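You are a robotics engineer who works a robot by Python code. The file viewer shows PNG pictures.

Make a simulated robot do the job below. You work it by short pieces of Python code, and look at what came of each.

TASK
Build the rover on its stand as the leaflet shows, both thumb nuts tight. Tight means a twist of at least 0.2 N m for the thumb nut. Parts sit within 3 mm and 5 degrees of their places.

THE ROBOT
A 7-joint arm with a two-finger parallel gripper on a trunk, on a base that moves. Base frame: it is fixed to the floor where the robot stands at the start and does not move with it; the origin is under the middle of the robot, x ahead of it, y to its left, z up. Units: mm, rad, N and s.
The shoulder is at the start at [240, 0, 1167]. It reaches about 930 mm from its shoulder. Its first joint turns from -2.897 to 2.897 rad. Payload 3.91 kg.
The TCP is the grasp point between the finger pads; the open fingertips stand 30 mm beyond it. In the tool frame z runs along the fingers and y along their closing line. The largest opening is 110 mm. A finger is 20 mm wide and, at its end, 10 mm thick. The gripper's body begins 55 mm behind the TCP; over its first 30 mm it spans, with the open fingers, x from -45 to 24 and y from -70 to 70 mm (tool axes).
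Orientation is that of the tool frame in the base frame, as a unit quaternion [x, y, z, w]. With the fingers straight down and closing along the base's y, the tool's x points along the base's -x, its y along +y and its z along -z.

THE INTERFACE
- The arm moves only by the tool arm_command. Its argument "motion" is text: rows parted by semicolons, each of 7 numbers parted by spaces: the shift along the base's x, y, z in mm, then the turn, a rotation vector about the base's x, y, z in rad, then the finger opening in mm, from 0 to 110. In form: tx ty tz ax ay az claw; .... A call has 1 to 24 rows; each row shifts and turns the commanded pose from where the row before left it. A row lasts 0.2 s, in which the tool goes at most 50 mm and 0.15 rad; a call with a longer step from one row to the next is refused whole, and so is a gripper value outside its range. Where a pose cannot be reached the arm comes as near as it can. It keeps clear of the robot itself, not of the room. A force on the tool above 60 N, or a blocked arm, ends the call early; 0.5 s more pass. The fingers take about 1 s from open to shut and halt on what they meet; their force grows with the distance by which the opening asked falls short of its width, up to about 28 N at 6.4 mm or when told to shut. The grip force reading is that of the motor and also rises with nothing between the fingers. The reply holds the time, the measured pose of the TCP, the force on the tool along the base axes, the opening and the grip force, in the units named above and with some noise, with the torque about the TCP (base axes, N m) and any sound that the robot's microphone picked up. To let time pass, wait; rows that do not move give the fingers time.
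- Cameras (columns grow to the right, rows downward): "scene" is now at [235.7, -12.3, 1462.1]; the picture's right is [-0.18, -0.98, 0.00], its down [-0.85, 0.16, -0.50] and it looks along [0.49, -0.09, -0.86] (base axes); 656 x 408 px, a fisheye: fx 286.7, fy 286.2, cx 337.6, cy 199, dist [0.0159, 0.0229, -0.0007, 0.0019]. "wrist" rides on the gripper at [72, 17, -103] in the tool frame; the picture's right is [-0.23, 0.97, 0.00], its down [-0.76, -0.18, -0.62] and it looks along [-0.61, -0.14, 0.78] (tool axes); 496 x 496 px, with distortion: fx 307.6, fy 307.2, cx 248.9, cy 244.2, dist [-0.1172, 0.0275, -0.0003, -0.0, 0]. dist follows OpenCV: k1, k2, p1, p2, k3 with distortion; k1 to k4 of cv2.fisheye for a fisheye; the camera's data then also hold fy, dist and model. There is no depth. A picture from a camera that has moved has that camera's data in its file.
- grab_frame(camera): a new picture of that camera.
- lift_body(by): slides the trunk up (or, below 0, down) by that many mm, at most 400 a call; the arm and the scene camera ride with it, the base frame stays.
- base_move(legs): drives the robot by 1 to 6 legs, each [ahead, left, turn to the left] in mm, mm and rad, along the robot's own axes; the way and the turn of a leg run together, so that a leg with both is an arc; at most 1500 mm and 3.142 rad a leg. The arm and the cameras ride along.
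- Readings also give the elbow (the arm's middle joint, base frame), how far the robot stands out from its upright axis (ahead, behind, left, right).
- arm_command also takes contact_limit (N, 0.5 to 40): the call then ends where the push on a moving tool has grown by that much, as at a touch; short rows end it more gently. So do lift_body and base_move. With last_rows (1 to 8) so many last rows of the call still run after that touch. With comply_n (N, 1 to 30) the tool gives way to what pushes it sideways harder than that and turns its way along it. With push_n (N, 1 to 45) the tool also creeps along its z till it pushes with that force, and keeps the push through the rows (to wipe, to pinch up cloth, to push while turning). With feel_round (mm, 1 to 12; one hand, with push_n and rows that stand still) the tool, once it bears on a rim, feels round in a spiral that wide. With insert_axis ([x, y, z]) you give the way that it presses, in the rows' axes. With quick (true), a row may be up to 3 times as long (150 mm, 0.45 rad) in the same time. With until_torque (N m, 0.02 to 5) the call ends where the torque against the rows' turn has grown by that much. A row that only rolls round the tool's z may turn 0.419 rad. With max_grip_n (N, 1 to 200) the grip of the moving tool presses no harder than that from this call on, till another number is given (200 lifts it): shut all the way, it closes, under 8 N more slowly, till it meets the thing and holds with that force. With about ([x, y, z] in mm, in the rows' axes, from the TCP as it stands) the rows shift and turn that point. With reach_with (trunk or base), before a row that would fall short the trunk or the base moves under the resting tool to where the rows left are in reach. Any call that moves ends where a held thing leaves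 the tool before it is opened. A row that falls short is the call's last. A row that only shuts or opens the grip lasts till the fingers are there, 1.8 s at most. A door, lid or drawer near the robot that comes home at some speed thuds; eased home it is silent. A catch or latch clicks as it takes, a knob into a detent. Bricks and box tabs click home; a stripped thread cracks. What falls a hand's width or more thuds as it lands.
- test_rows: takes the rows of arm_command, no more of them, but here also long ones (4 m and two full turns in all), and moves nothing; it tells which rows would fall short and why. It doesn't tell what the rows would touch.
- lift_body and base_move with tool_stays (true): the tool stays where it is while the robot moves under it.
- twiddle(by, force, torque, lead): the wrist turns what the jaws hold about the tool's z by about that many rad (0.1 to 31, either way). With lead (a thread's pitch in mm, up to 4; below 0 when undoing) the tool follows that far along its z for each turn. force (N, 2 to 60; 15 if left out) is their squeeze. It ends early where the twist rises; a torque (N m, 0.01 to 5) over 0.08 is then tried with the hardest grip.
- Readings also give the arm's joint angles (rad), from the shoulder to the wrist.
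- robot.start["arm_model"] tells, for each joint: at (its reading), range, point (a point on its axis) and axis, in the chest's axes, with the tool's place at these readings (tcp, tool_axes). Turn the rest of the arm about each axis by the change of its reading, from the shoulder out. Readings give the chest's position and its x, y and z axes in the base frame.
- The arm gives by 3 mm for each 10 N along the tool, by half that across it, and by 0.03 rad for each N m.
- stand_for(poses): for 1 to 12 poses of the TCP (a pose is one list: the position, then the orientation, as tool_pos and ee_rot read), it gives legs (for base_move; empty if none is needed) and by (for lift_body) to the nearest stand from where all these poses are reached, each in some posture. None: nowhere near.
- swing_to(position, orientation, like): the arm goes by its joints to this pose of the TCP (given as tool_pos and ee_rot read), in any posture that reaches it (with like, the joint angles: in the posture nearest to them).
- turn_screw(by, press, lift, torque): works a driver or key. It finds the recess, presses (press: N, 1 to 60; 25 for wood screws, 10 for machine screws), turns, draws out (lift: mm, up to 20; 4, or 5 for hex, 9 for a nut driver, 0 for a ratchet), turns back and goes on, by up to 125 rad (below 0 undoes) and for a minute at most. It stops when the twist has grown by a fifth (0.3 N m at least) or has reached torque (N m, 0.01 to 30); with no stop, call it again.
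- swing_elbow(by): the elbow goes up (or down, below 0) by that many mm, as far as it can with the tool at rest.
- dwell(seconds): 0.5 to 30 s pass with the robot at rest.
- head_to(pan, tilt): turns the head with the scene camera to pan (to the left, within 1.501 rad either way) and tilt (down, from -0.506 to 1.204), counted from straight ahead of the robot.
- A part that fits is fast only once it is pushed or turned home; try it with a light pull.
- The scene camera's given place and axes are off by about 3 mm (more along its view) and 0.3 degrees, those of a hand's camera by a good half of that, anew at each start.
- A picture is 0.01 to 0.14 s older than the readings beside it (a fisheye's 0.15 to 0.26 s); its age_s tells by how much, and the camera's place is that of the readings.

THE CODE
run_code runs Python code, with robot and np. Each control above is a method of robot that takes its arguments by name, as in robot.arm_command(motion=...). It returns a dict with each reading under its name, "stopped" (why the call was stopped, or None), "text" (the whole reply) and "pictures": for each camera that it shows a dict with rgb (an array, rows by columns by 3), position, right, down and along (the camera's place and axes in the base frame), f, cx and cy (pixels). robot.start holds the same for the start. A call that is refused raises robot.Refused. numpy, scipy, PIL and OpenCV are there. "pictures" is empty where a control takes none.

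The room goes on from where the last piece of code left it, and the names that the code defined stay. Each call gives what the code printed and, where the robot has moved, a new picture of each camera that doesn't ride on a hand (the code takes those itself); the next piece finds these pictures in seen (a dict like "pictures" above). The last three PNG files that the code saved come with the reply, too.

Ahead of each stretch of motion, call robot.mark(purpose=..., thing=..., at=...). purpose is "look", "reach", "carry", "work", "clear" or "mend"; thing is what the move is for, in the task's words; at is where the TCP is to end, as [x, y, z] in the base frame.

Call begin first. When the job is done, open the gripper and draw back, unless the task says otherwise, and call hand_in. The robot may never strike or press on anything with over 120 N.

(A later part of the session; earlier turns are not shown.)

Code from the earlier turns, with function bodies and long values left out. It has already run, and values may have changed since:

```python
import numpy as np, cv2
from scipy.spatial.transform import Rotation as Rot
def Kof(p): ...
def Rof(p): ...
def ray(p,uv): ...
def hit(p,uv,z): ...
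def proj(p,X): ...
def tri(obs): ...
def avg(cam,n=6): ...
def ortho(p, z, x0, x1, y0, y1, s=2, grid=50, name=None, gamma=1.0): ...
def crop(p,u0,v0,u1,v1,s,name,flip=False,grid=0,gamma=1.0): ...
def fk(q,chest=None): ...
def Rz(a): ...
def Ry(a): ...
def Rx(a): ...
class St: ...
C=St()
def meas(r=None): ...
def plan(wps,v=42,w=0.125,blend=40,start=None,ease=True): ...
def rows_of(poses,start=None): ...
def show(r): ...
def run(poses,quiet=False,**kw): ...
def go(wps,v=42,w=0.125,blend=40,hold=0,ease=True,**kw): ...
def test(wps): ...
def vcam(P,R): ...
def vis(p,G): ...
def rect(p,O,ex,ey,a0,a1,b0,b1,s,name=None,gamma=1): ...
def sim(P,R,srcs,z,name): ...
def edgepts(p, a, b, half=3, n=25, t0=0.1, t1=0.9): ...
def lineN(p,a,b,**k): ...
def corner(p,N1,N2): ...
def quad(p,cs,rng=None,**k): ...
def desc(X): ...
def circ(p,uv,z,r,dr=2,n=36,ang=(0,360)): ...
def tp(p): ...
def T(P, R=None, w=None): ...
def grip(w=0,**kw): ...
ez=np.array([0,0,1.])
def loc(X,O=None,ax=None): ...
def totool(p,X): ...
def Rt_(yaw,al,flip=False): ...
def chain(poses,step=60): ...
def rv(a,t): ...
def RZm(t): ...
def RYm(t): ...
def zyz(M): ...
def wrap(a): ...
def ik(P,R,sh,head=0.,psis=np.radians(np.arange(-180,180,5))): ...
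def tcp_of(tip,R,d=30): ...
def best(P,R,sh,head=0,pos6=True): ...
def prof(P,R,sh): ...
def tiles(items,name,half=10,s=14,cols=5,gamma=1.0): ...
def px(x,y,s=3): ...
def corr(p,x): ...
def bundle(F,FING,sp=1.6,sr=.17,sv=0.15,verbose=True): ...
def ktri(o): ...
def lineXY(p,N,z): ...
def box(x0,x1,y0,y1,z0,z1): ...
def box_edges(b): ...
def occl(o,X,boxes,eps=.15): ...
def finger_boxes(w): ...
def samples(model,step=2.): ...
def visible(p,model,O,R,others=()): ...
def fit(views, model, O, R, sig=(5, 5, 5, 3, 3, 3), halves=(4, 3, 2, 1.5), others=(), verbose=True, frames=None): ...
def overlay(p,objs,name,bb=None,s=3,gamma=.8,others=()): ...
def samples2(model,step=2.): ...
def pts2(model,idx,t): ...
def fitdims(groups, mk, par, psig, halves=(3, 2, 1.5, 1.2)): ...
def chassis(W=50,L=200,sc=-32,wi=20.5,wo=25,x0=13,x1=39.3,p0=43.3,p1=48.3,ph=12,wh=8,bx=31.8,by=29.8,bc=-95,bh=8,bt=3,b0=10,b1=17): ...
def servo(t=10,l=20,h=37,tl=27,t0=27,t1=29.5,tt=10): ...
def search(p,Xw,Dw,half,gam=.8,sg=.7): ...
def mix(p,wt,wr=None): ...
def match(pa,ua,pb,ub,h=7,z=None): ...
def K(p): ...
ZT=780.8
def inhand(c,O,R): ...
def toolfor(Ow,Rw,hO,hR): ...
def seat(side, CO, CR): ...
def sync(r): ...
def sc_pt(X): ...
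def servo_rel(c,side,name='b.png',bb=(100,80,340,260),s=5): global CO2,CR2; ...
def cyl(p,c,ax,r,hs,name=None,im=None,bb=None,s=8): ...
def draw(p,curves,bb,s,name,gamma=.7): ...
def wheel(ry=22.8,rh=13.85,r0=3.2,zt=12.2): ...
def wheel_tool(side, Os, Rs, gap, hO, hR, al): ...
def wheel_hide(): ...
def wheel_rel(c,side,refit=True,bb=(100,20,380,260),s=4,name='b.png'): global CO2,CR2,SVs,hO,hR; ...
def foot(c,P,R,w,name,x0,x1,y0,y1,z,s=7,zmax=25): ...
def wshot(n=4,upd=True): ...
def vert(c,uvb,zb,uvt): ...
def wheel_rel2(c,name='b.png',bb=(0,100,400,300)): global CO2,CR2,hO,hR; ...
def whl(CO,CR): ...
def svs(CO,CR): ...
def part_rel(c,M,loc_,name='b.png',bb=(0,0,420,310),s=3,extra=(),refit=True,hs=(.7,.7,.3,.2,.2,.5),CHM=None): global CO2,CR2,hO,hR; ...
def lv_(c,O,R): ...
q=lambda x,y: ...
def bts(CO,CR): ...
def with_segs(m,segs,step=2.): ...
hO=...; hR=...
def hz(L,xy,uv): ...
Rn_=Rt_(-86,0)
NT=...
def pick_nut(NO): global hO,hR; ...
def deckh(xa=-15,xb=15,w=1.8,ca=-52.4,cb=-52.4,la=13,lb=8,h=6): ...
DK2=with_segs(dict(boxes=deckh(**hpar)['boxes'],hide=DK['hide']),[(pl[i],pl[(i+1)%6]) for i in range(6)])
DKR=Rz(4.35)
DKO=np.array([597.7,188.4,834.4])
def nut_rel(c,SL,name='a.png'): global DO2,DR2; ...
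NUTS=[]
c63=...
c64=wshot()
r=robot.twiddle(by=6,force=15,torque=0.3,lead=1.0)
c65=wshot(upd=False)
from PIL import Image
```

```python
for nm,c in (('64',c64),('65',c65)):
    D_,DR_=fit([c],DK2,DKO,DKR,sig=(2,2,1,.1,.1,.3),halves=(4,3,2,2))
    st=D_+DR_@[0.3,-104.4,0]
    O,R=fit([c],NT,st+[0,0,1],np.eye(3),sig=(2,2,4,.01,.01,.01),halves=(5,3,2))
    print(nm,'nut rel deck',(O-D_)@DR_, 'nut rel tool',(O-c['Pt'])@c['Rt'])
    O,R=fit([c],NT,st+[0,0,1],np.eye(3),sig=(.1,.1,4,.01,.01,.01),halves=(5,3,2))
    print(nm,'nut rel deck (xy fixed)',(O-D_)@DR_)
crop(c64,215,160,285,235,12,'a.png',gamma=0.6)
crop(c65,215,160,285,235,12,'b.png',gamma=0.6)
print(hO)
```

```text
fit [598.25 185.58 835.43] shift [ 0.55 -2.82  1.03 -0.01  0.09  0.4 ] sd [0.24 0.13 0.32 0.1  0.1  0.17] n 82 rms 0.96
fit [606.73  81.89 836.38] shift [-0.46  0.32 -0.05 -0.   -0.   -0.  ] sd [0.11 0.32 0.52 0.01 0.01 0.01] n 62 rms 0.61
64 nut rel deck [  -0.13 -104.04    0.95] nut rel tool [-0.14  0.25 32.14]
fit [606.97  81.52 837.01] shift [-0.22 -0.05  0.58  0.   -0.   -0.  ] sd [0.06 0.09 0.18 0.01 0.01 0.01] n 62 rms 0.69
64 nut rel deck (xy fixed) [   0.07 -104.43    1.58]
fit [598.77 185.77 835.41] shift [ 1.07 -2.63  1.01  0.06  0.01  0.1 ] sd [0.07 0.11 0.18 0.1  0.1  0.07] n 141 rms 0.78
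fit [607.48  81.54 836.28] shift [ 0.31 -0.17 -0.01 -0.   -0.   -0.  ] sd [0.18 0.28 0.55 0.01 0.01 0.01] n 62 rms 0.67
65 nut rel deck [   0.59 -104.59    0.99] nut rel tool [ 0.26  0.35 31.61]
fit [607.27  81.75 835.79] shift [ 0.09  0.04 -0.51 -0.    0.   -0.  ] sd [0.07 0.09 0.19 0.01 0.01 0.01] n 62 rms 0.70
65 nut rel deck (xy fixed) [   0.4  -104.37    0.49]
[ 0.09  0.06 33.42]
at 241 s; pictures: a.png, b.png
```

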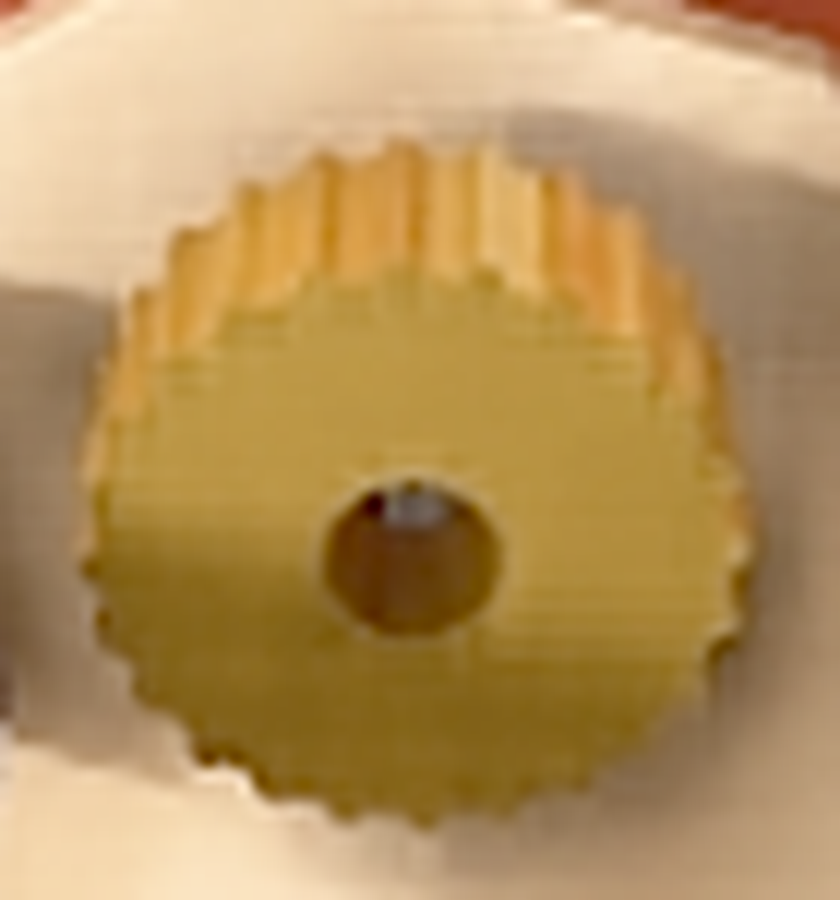

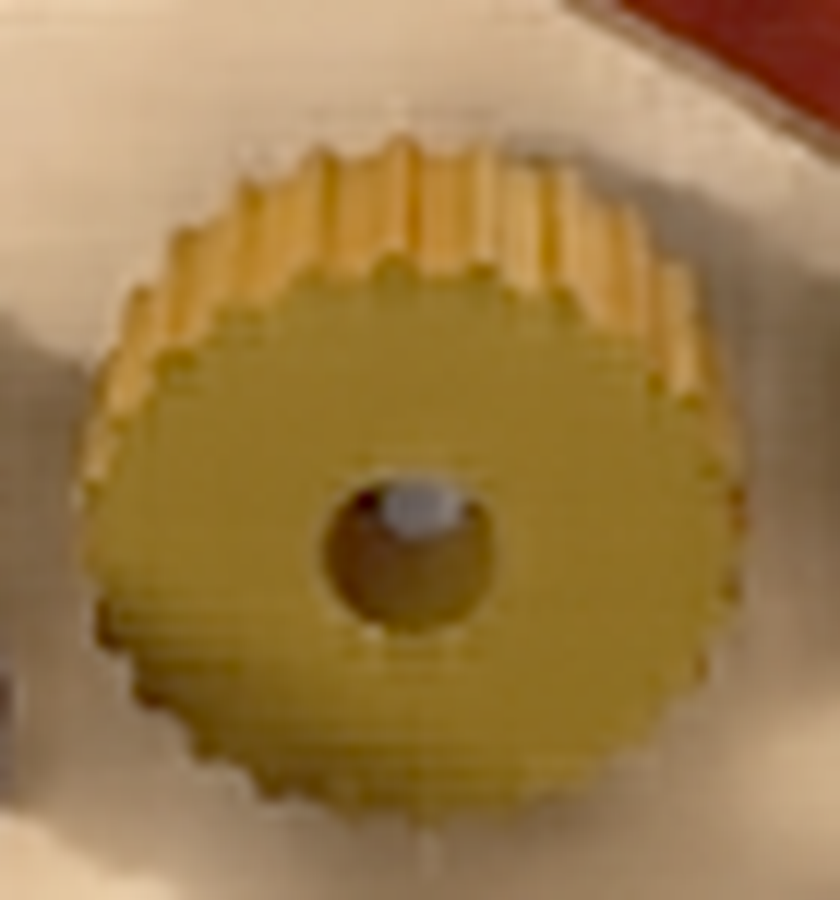

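```python
r=robot.twiddle(by=12,force=15,torque=0.3,lead=0.7)
print(r['text'])
sync(r);C.w=r['width']
c66=wshot(upd=False)
crop(c66,215,160,285,235,12,'b.png',gamma=0.6)
```

```text
time: 276.2
tool_pos: [605.3, 82.8, 867.6]
ee_rot: [0.998, 0.056, 0.005, -0.003]
contact_force: [-0.6, -0.4, 0.0]
mean force: [0.13, -0.11, -0.04]
ft_torque: [0.01, 0.01, 0.02]
width: 37.5
grip_force: 0.2
joint angles: [0.339, 1.735, -1.897, 2.162, -1.627, 1.206, 1.696]
elbow: [645.5, -253.2, 1200.6]
trunk travel left (down, up): [-668.0, 14.0]
robot x, y, heading: [58.3, -166.2, -0.004]
stands out: [646.0, 340.0, 340.0, 340.0]
chest position: [200.8, -167.7, 1154.5]
chest axes: [[1.0, -0.0001, 0.0], [0.0001, 1.0, 0.0], [0.0, 0.0, 1.0]]
head pan, tilt: [-0.185, 1.045]
fingers rolled: 4.869
strokes: 4
stopped: it turns too hard, or the strokes slip, at about 0.25 N m
t 276.2 P [605.3  82.8 867.6] err [0. 0. 0.] rot err [0. 0. 0.] F [-0.6, -0.4, 0.0] T [0.01, 0.01, 0.02] w 37.5 g 0.2 
  q [0.339, 1.735, -1.897, 2.162, -1.627, 1.206, 1.696] elbow [645.5, -253.2, 1200.6] chest z 1154.5 stopped it turns too hard, or the strokes slip, at about 0.25 N m
   ['mean force: [0.13, -0.11, -0.04]', 'fingers rolled: 4.869', 'strokes: 4', 'stopped: it turns too hard, or the strokes slip, at about 0.25 N m']
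[58.3, -166.2, -0.004] [200.8, -167.7, 1154.5]
est [606.2   81.94 867.68] est-cmd [ 0.9  -0.86  0.08] [-0.02 -0.05  0.  ] | cam [-0.93 -0.49 -1.21] read [-0.9   0.86 -0.08] fk [ 1.31 -0.39  0.82]
at 276 s; pictures: scene, b.png
```

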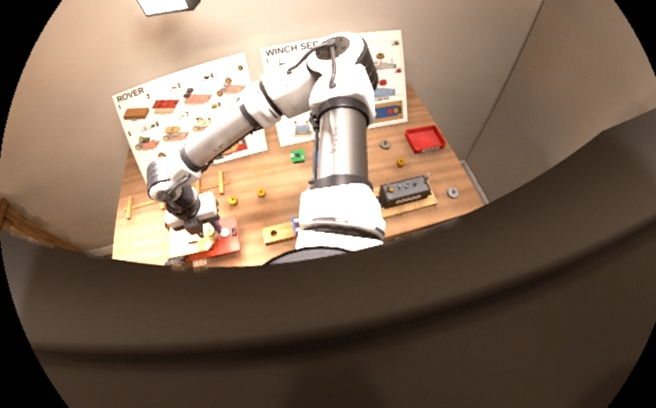

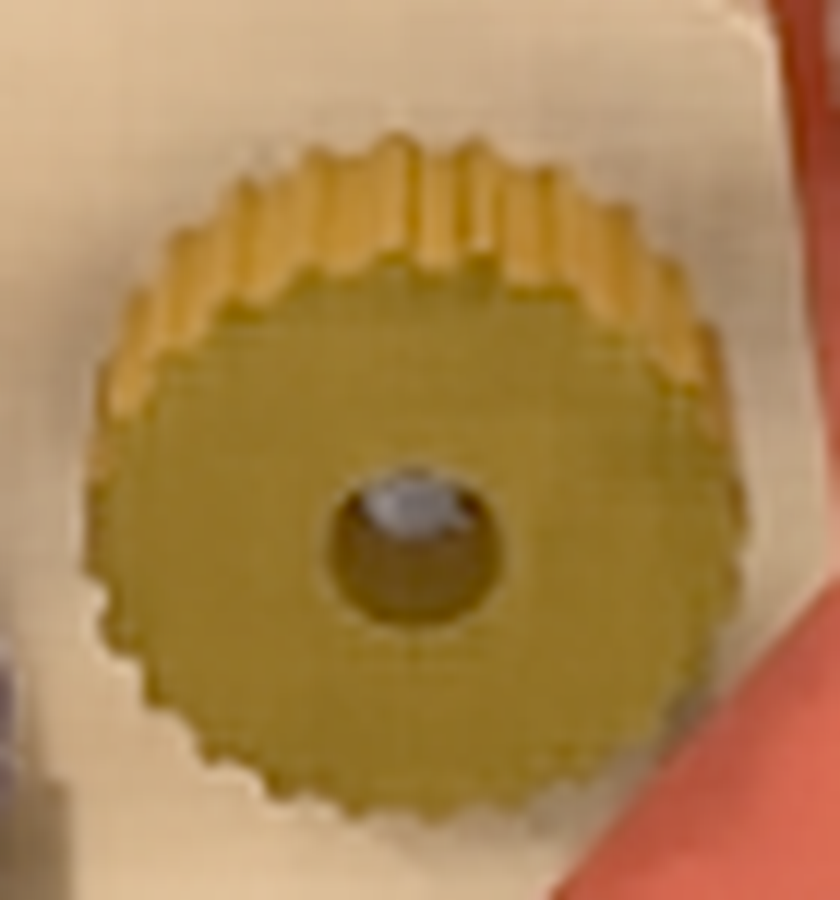

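```python
import inspect
P0,R0=C.P.copy(),C.R.copy()
r=run([(P0,R0,10.)])
print('---')
r=run([(P0,Rz(-1.5*k)@R0,10.) for k in range(1,11)],until_torque=0.3)
print(r['text'])
```

```text
t 277.0 P [605.3  82.8 867.6] err [0. 0. 0.] rot err [0. 0. 0.] F [-0.2, -0.3, -0.8] T [0.01, 0.0, 0.01] w 23.3 g 28.2 
  q [0.339, 1.735, -1.897, 2.162, -1.627, 1.206, 1.696] elbow [645.5, -253.2, 1200.6] chest z 1154.5 stopped None
   ['mean force: [-0.1, 0.32, -0.14]', "joints allow a turn about the tool's z of: [1.222, -4.712]"]
---
t 280.1 P [604.9  83.  867.5] err [-0.4  0.2 -0.1] rot err [-0.18 -0.29  0.89] F [2.6, 1.5, 0.6] T [0.06, -0.05, 0.26] w 23.2 g 28.2 
  q [0.335, 1.731, -1.895, 2.166, -1.634, 1.216, 1.953] elbow [647.5, -252.2, 1197.4] chest z 1154.5 stopped None
   ["joints allow a turn about the tool's z of: [1.047, -4.887]"]
time: 280.1
tool_pos: [604.9, 83.0, 867.5]
ee_rot: [0.998, -0.067, 0.008, -0.001]
contact_force: [2.6, 1.5, 0.6]
ft_torque: [0.06, -0.05, 0.26]
width: 23.2
grip_force: 28.2
joint angles: [0.335, 1.731, -1.895, 2.166, -1.634, 1.216, 1.953]
elbow: [647.5, -252.2, 1197.4]
joints allow a turn about the tool's z of: [1.047, -4.887]
trunk travel left (down, up): [-668.0, 14.0]
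robot x, y, heading: [58.3, -166.2, -0.004]
stands out: [647.0, 340.0, 340.0, 340.0]
chest position: [201.0, -167.6, 1154.5]
chest axes: [[1.0, 0.0, -0.0002], [0.0, 1.0, -0.0001], [0.0002, 0.0001, 1.0]]
head pan, tilt: [-0.185, 1.045]
at 280 s; pictures: scene
```

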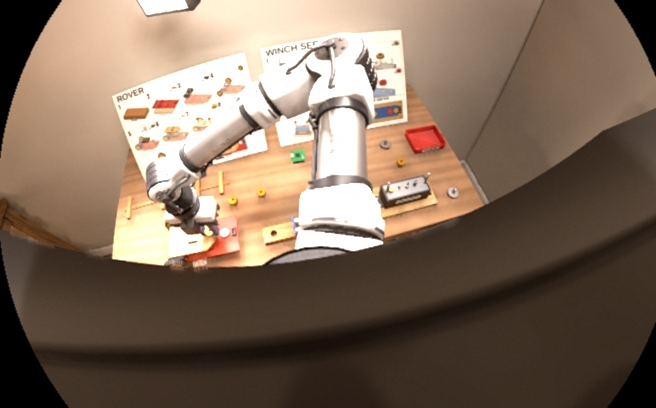

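```python
c67=wshot(upd=False)
Image.fromarray(c67['rgb'].astype(np.uint8)).resize((992,992),Image.LANCZOS).save('w65.png')
D_,DR_=fit([c67],DK2,DKO,DKR,sig=(2,2,1,.1,.1,1),halves=(4,3,2,2))
print(np.degrees(np.arctan2(DR_[1,0],DR_[0,0])))
print(Rn_, NUTS and len(NUTS))
print(np.degrees(Rot.from_matrix(C.R@Rn_.T).as_rotvec()))
```

```text
est [605.57  82.36 867.45] est-cmd [ 0.27 -0.44 -0.15] [-0.15 -0.28  0.81] | cam [ 0.51 -0.22 -1.38] read [-0.67  0.64  0.05] fk [ 0.15 -0.34  0.81]
fit [600.63 186.34 835.84] shift [ 2.93 -2.06  1.44  0.06  0.02 -1.36] sd [0.06 0.08 0.09 0.07 0.08 0.06] n 179 rms 0.65
2.9928863797036707
[[-0.07  1.    0.  ]
 [ 1.    0.07  0.  ]
 [ 0.    0.   -1.  ]] []
[   0.72   -0.26 -102.58]
at 280 s; pictures: w65.png
```

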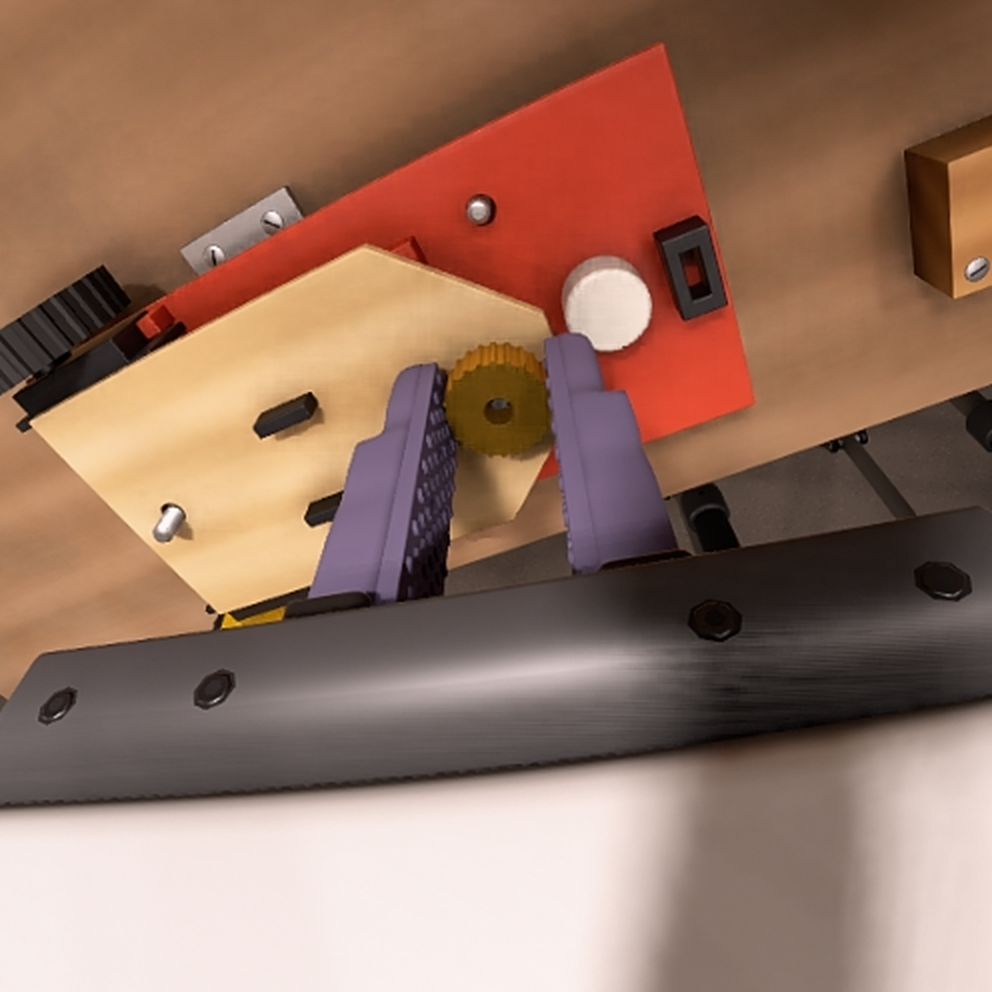

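```python
DKO2,DKR2=D_.copy(),DR_.copy()
robot.mark(purpose="clear", thing="front thumb nut", at=[float(C.P[0]),float(C.P[1]),905.])
P0,R0=C.P.copy(),Rz(1.0)@C.R
r=run([(P0,R0,36.)])
robot.mark(purpose="reach", thing="second thumb nut", at=[725.5,-44.2,814.])
ps=plan([(P0+[0,0,38],Rz(18)@R0,36),([700,-17,895],Rz(-18)@Rn_,36),([725.5,-44.2,848],Rn_,36)],42,.125,25,ease=True)
print(len(ps)); 
for p in ps: print(np.round(p[0]),np.round(np.degrees(Rot.from_matrix(p[1]@Rn_.T).as_rotvec())))
r=run(ps+[ps[-1]])
c68=wshot()
NO,NR=fit([c68],NT,[725.5,-44.2,ZT],np.eye(3),sig=(3,3,.3,.01,.01,.01),halves=(5,3,2))
overlay(c68,[(NT,NO,NR)],'a.png',bb=(130,0,370,250),s=4)
```

```text
t 280.8 P [605.7  81.6 867.2] err [ 0.4 -1.2 -0.4] rot err [-0.06 -0.3   0.24] F [-0.6, 0.1, 0.0] T [0.01, 0.03, 0.02] w 35.2 g 0.1 
  q [0.337, 1.733, -1.895, 2.168, -1.635, 1.215, 1.946] elbow [648.4, -252.3, 1199.9] chest z 1154.5 stopped None
   ["joints allow a turn about the tool's z of: [1.047, -4.887]"]
16
[605.  83. 874.] [  1.  -0. -99.]
[605.  83. 886.] [  1.  -0. -93.]
[607.  81. 898.] [  1.  -0. -86.]
[613.  75. 904.] [  1.  -0. -79.]
[623.  64. 904.] [  1.  -0. -72.]
[633.  54. 902.] [  1.  -0. -64.]
[643.  43. 901.] [  0.  -0. -57.]
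[654.  32. 900.] [  0.  -0. -50.]
[664.  21. 899.] [  0.  -0. -43.]
[674.  10. 898.] [  0.  -0. -36.]
[685.  -1. 897.] [  0.  -0. -29.]
[694. -11. 893.] [  0.  -0. -21.]
[705. -22. 884.] [  0.   0. -14.]
[715. -33. 867.] [ 0.  0. -7.]
[722. -41. 854.] [ 0.  0. -2.]
[726. -44. 848.] [0. 0. 0.]
t 284.5 P [724.5 -44.6 846.2] err [-1.  -0.4 -1.8] rot err [ 0.25 -0.23  0.13] F [-0.9, 0.1, 0.8] T [0.0, 0.01, -0.04] w 35.2 g 0.2 
  q [0.646, 1.7, -1.953, 1.979, -1.606, 1.164, -0.328] elbow [607.0, -356.7, 1193.9] chest z 1161.6 stopped None
   ["joints allow a turn about the tool's z of: [3.316, -2.618]"]
est [724.72 -44.94 847.46] est-cmd [-0.78 -0.74 -0.54] [ 0.25 -0.22  0.13] | cam [-0.37  0.09 -0.3 ] read [-0.22  0.34 -1.26] fk [ 0.22 -0.41  0.87]
fit [725.16 -44.01 780.81] shift [-0.34  0.19  0.01 -0.   -0.   -0.  ] sd [0.06 0.14 0.27 0.01 0.01 0.01] n 62 rms 0.48
at 285 s; pictures: scene, a.png
```

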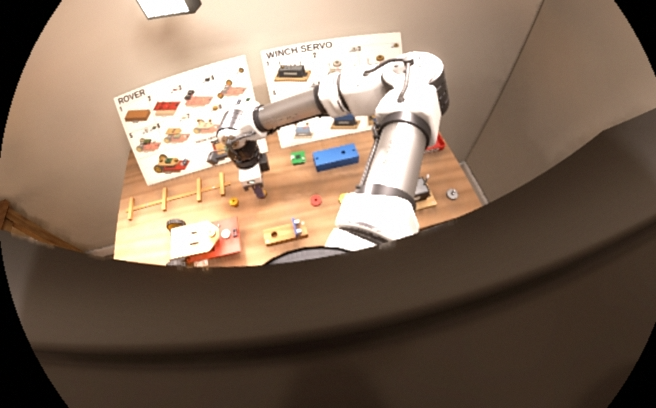

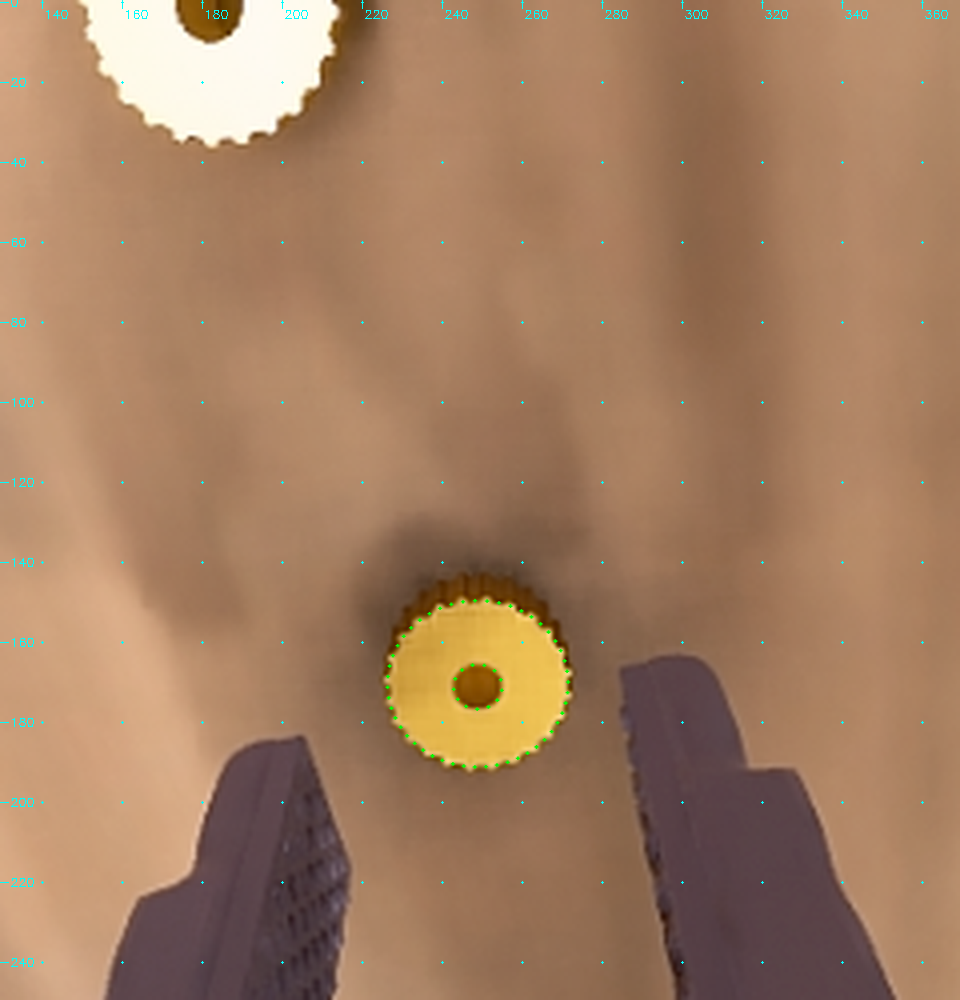

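```python
c69=pick_nut(NO)
```

```text
t 286.0 P [724.9 -44.4 813.3] err [-1.04 -1.13 -1.54] rot err [-0.01  0.34  0.43] F [0.2, 0.0, 0.1] T [-0.03, 0.0, 0.0] w 34.8 g 0.2 
  q [0.618, 1.649, -2.011, 1.934, -1.649, 1.14, -0.328] elbow [613.8, -349.0, 1173.2] chest z 1161.6 stopped None
   ["joints allow a turn about the tool's z of: [3.316, -2.618]"]
est [725.03 -45.15 813.85] est-cmd [-0.91 -1.88 -0.99] [-0.03  0.31  0.29] | cam [-0.43  0.07 -0.11] read [-0.13  0.75 -0.55] fk [ 0.18 -0.86  0.22]
fit [725.31 -44.46 780.96] shift [ 0.15 -0.45  0.15 -0.    0.   -0.  ] sd [0.06 0.22 0.34 0.01 0.01 0.01] n 62 rms 0.69
tip rel nut [-0.55 -0.84  3.58]
t 287.5 P [727.3 -44.5 813.4] err [ 0.89 -1.94 -1.73] rot err [-0.01  0.34  0.26] F [-0.8, 0.5, 0.3] T [-0.02, -0.04, 0.02] w 23.6 g 28.0 
  q [0.614, 1.648, -2.009, 1.929, -1.646, 1.14, -0.33] elbow [611.7, -350.3, 1174.9] chest z 1161.6 stopped None
   ['mean force: [-0.24, -0.04, 0.06]', "joints allow a turn about the tool's z of: [3.316, -2.618]"]
est [726.62 -44.21 813.94] est-cmd [ 0.21 -1.65 -1.19] [0.03 0.3  0.23] | cam [-0.02 -0.25 -0.58] read [ 0.68 -0.29 -0.54] fk [-0.37  0.03  0.48]
fit [726.53 -44.04 781.3 ] shift [ 1.22  0.42  0.34 -0.   -0.   -0.  ] sd [0.08 0.3  0.48 0.01 0.01 0.01] n 57 rms 0.69
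in hand [ 0.28  0.23 32.64]
at 288 s; pictures: scene, a.png
```

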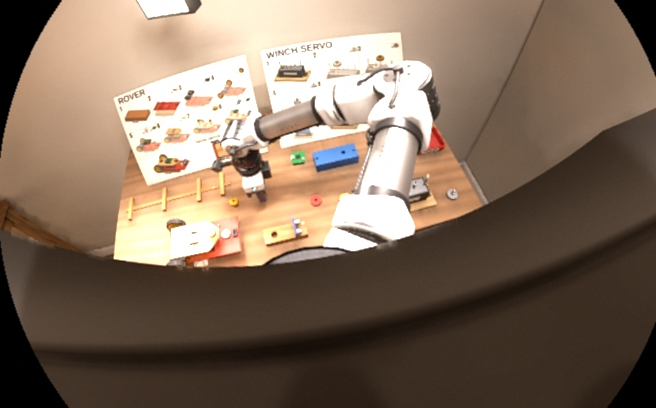

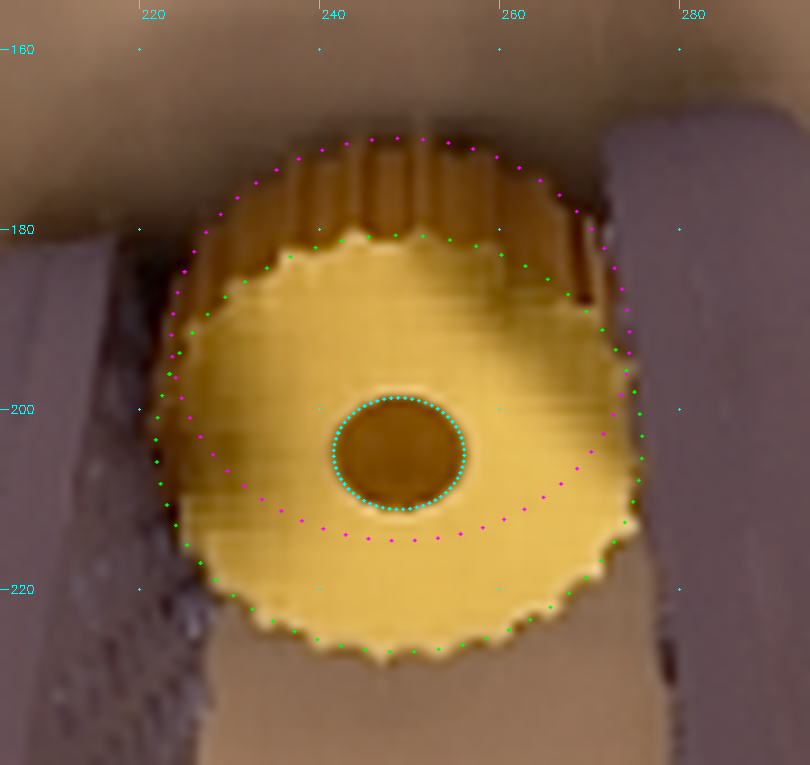

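```python
SL=np.array([0.3,0,10.5])
DO2,DR2=DKO2+[-0.5,0.3,-0.9],DKR2.copy()
NUTS=[(NT,DO2+DR2@[0.3,-104.4,0],np.eye(3))]
stud=DO2+DR2@SL
Pg,Rg=toolfor(stud,DKR,hO,hR)
print(Pg,np.degrees(Rot.from_matrix(Rg@Rn_.T).as_rotvec()))
robot.mark(purpose="carry", thing="second thumb nut", at=[float(v) for v in Pg+[0,0,-8]])
w1=T(Pg+[0,0,16],Rg,14.)
ps=plan([(C.P+[0,0,88],None,14.),(w1[0]+[8,-14,10],w1[1],14.),w1],42,.125,35,ease=True)
for p in ps: print(np.round(p[0]))
r=run(ps+[ps[-1]])
c70=wshot();d=nut_rel(c70,SL)
```

```text
[600.52 186.47 878.08] [-0.22  0.52  0.1 ]
[726. -43. 832.]
[726. -43. 865.]
[718. -28. 900.]
[699.   8. 904.]
[679.  45. 904.]
[659.  81. 904.]
[639. 118. 905.]
[619. 154. 905.]
[606. 179. 902.]
[600. 188. 895.]
t 290.0 P [600.5 187.3 892.5] err [ 0.19 -0.82 -2.77] rot err [-0.08  0.09  0.1 ] F [0.0, -0.6, 0.2] T [-0.01, 0.0, -0.01] w 23.6 g 28.2 
  q [0.056, 1.717, -1.843, 1.922, -1.515, 1.271, 0.194] elbow [660.9, -153.6, 1204.6] chest z 1161.6 stopped None
   ["joints allow a turn about the tool's z of: [2.793, -3.142]"]
est [600.42 186.79 893.23] est-cmd [ 0.11 -1.33 -2.04] [-0.05  0.14  0.17] | cam [ 0.27  0.69 -0.03] read [ 0.08  0.51 -0.73] fk [-0.19 -1.    0.1 ]
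fit [599.48 187.76 835.05] shift [-0.64  1.12  0.11 -0.01 -0.01  0.07] sd [0.05 0.08 0.16 0.09 0.1  0.08] n 132 rms 0.79
nut rel stud top [ 0.59 -0.87 15.05] tilt [-0.36 -0.3 ]
at 290 s; pictures: scene, a.png
```

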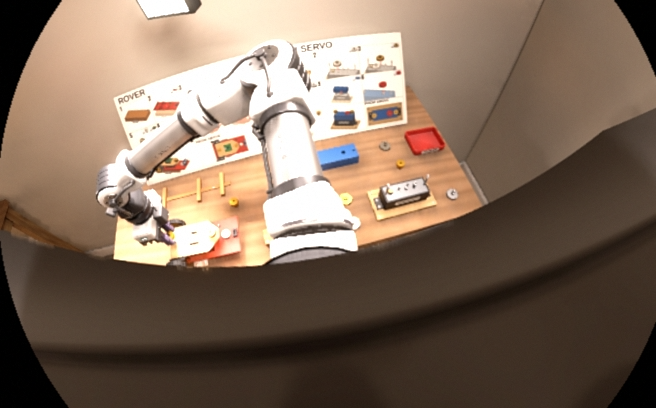

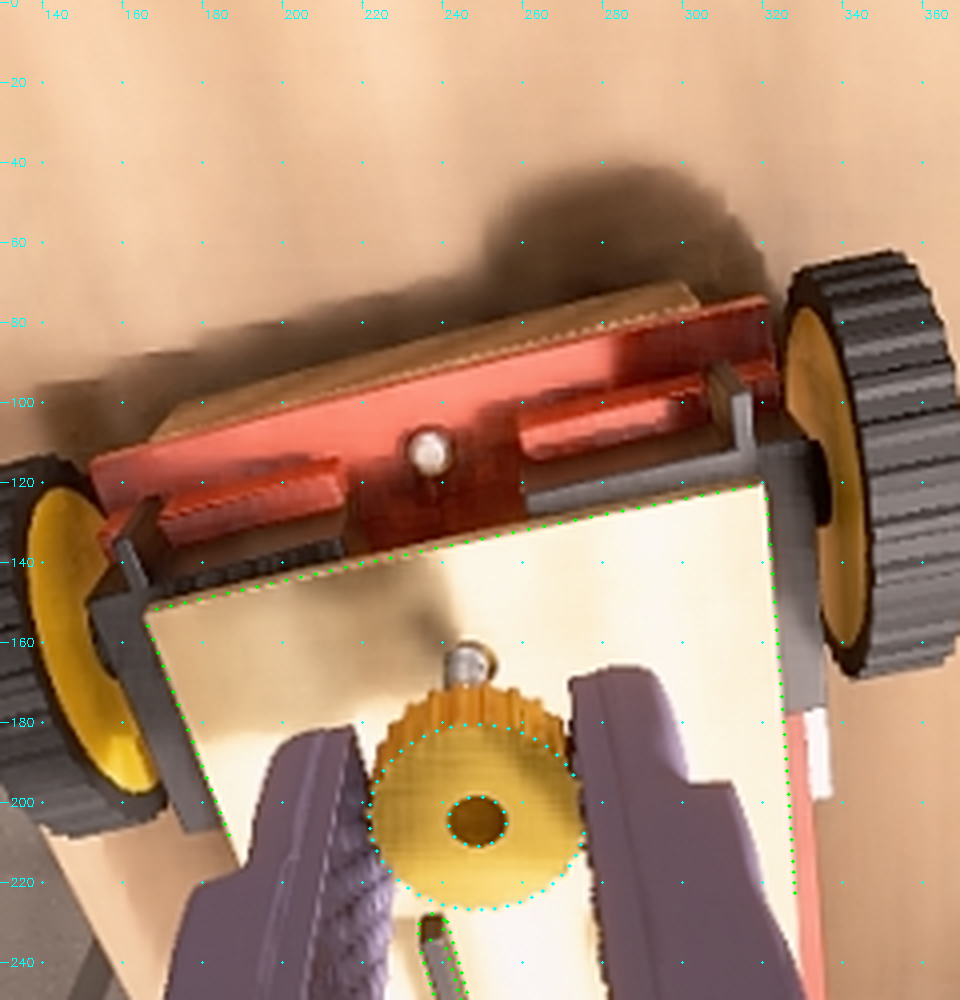

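```python
crop(c70,232,152,262,180,30,'b.png',grid=2,gamma=1.3)
st=DO2+DR2@[0,0,0]
draw(c70,cyl(c70,st,ez,[3.1,2.5,2.5],[0,0,10.5]),(232,152,262,180),30,'a.png')
```

```text
at 290 s; pictures: b.png, a.png
```

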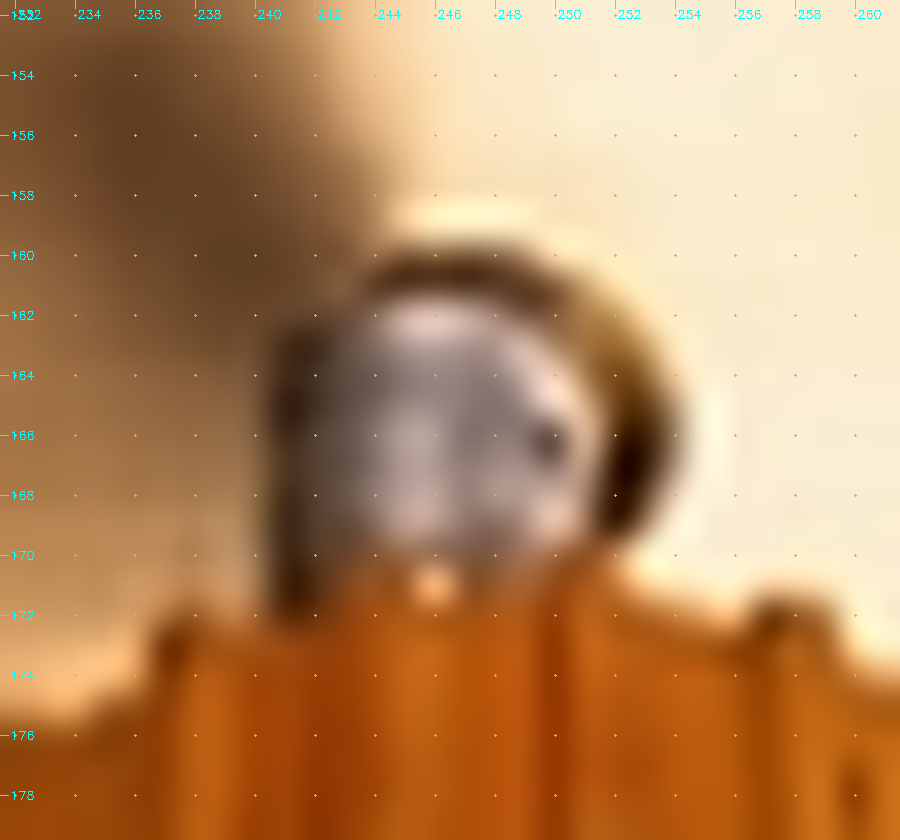

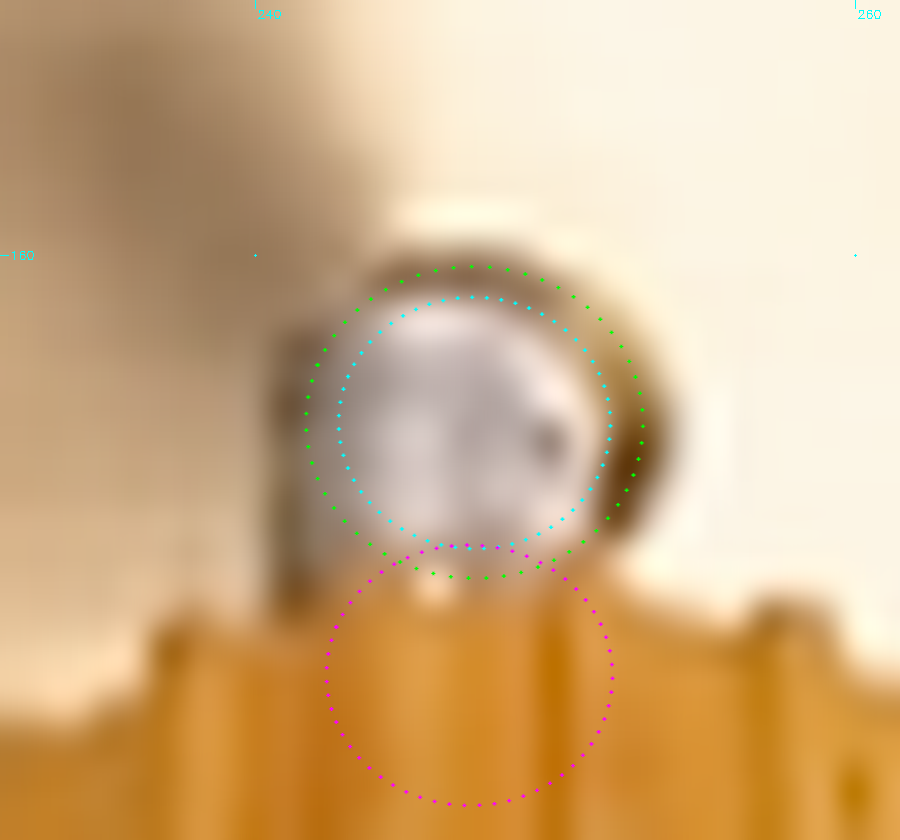

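```python
sb=hit(c70,[246.0,166.2],DO2[2]);SL=np.r_[((sb-DO2)@DR2)[:2],10.5];print(SL)
d=(c70['Pt']+c70['Rt']@hO-DO2)@DR2-SL;print(d)
Pn=C.P+DR2@([0,0,3.]-d)
r=go([(Pn,C.R,14.)],v=8,hold=1)
c71=wshot();d=nut_rel(c71,SL)
```

```text
[-0.78 -0.18 10.5 ]
[ 1.68 -0.69 15.05]
t 291.2 P [600.5 187.7 883. ] err [ 1.91 -1.03 -0.23] rot err [-0.08  0.09  0.18] F [-0.8, 0.0, -0.4] T [-0.02, -0.01, -0.02] w 23.6 g 28.3 
  q [0.049, 1.702, -1.861, 1.918, -1.534, 1.257, 0.201] elbow [658.3, -147.6, 1196.6] chest z 1161.6 stopped None
   ["joints allow a turn about the tool's z of: [2.793, -3.142]"]
est [599.55 187.11 882.43] est-cmd [ 0.95 -1.62 -0.79] [-0.02  0.16  0.17] | cam [ 0.47 -0.44 -1.06] read [0.95 0.59 0.57] fk [-0.71 -0.39  0.16]
fit [599.66 187.32 834.69] shift [ 0.18 -0.44 -0.36 -0.   -0.01 -0.05] sd [0.05 0.09 0.15 0.09 0.1  0.08] n 130 rms 0.89
nut rel stud top [0.66 0.14 4.6 ] tilt [-0.38 -0.28]
at 291 s; pictures: scene, a.png
```

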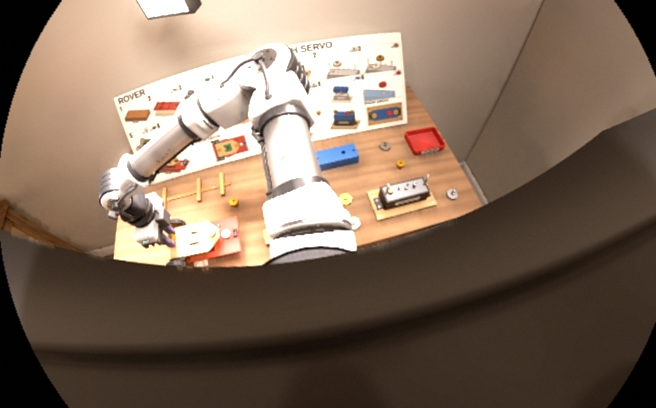

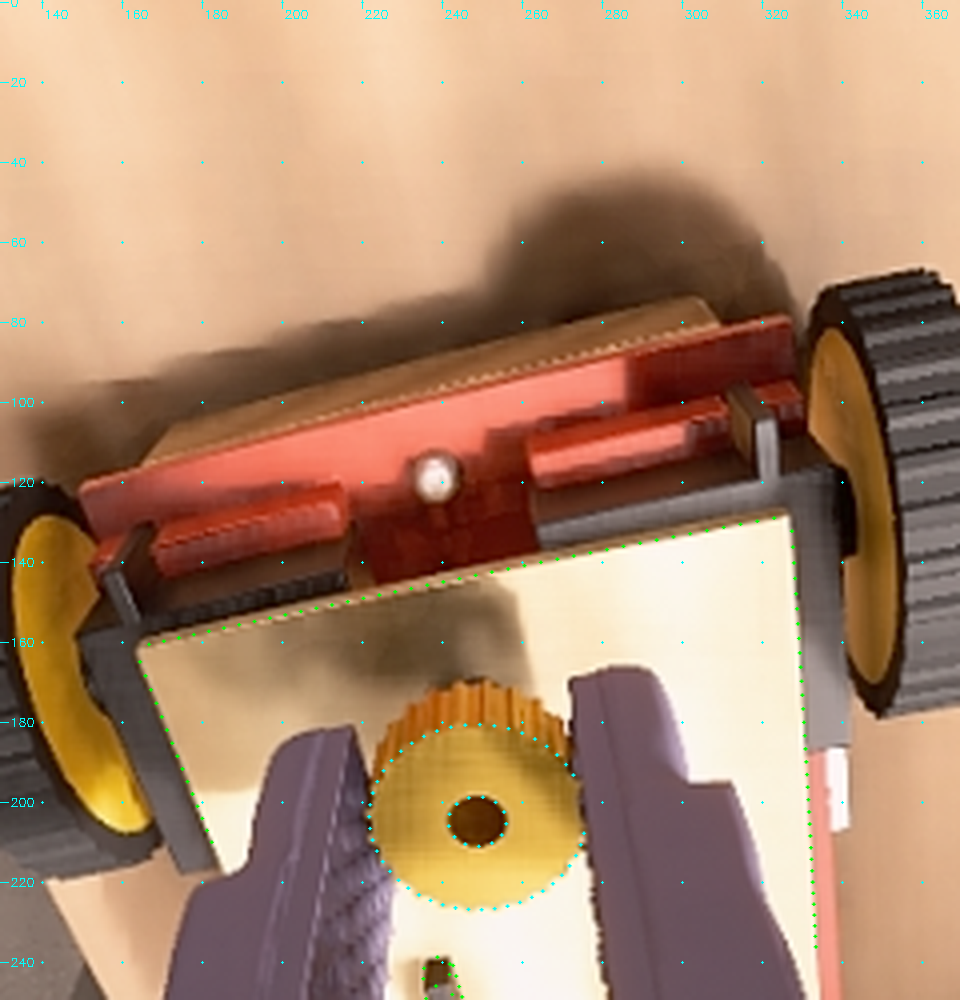

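```python
Pn=C.P+DR2@([-0.7,-0.1,-4.6])
r=run([(Pn,C.R,14.),(Pn+[0,0,-4],C.R,14.),(Pn+[0,0,-8],C.R,14.)],contact_limit=4)
c72=wshot(upd=False);d=nut_rel(c72,SL)
```

```text
t 292.6 P [598.6 187.1 871.2] err [0. 0. 0.] rot err [0. 0. 0.] F [1.3, 0.2, 1.6] T [-0.01, 0.01, -0.01] w 23.6 g 28.5 
  q [0.044, 1.688, -1.88, 1.913, -1.553, 1.244, 0.206] elbow [659.7, -147.1, 1193.8] chest z 1161.6 stopped stopped in row 3: the force on the tool changed by as much as was asked; the commanded pose now lies on the row's line, as far along as the tool got
   ["joints allow a turn about the tool's z of: [2.793, -3.142]", "stopped in row 3: the force on the tool changed by as much as was asked; the commanded pose now lies on the row's line, as far along as the tool got"]
est [598.6  186.85 871.59] est-cmd [-0.   -0.25  0.39] [ 0.06  0.07 -0.03] | cam [0.22 0.41 0.24] read [ 0.    0.25 -0.39] fk [-0.14 -0.45  0.17]
fit [599.43 187.07 834.93] shift [-0.23 -0.24  0.24 -0.02 -0.01  0.12] sd [0.05 0.09 0.13 0.09 0.1  0.07] n 125 rms 0.83
nut rel stud top [-0.06  0.15 -6.49] tilt [-0.38 -0.28]
at 293 s; pictures: scene, a.png
```

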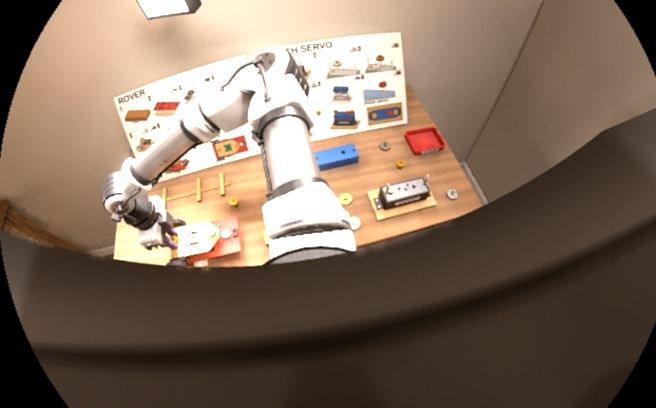

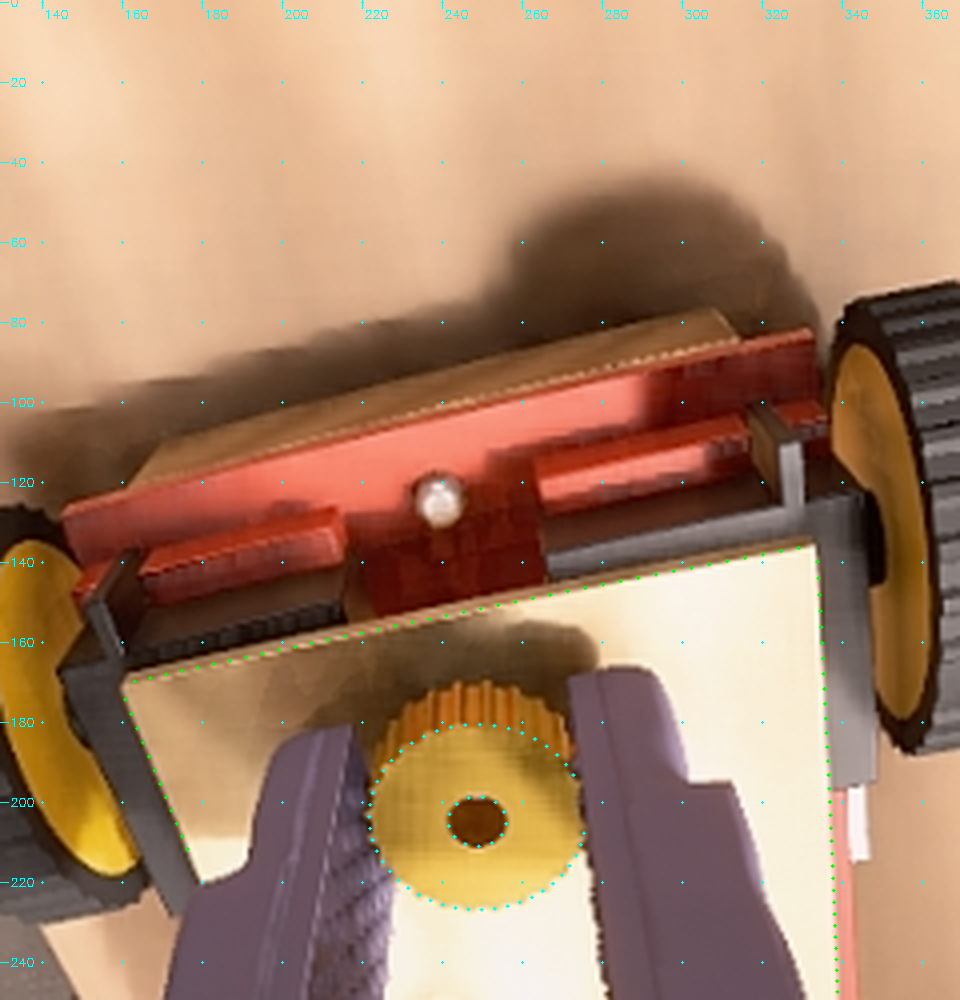

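```python
robot.mark(purpose="work", thing="second thumb nut", at=[float(v) for v in C.P+[0,0,-4]])
r=robot.twiddle(by=31,force=15,torque=0.3,lead=0.8)
print(r['text'])
sync(r);C.w=r['width']
c73=wshot(upd=False)
crop(c73,215,160,285,235,12,'b.png',gamma=0.6)
Image.fromarray(c73['rgb'].astype(np.uint8)).resize((992,992),Image.LANCZOS).save('w65.png')
```

```text
time: 350.9
tool_pos: [598.8, 187.6, 869.3]
ee_rot: [0.919, -0.395, -0.005, 0.001]
contact_force: [0.1, 0.1, 0.8]
mean force: [-0.36, 0.58, -0.02]
ft_torque: [0.01, -0.03, -0.03]
width: 37.6
grip_force: 0.1
joint angles: [0.028, 1.74, -1.927, 1.915, -1.515, 1.176, 2.656]
elbow: [659.1, -144.3, 1210.5]
trunk travel left (down, up): [-676.0, 6.0]
robot x, y, heading: [58.3, -166.2, -0.004]
stands out: [661.0, 340.0, 410.0, 340.0]
chest position: [199.8, -167.6, 1161.6]
chest axes: [[1.0, -0.0001, 0.0], [0.0001, 1.0, 0.0], [0.0, 0.0, 1.0]]
head pan, tilt: [-0.185, 1.045]
fingers rolled: 18.151
strokes: 7
t 350.9 P [598.8 187.6 869.3] err [0. 0. 0.] rot err [0. 0. 0.] F [0.1, 0.1, 0.8] T [0.01, -0.03, -0.03] w 37.6 g 0.1 
  q [0.028, 1.74, -1.927, 1.915, -1.515, 1.176, 2.656] elbow [659.1, -144.3, 1210.5] chest z 1161.6 stopped None
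   ['mean force: [-0.36, 0.58, -0.02]', 'fingers rolled: 18.151', 'strokes: 7']
[58.3, -166.2, -0.004] [199.8, -167.6, 1161.6]
est [598.95 186.67 869.32] est-cmd [ 0.15 -0.93  0.02] [-0.02 -0.02 -0.03] | cam [ 1.23 -0.64 -0.55] read [-0.15  0.93 -0.02] fk [-0.65 -0.36  0.36]
at 351 s; pictures: scene, b.png, w65.png
```

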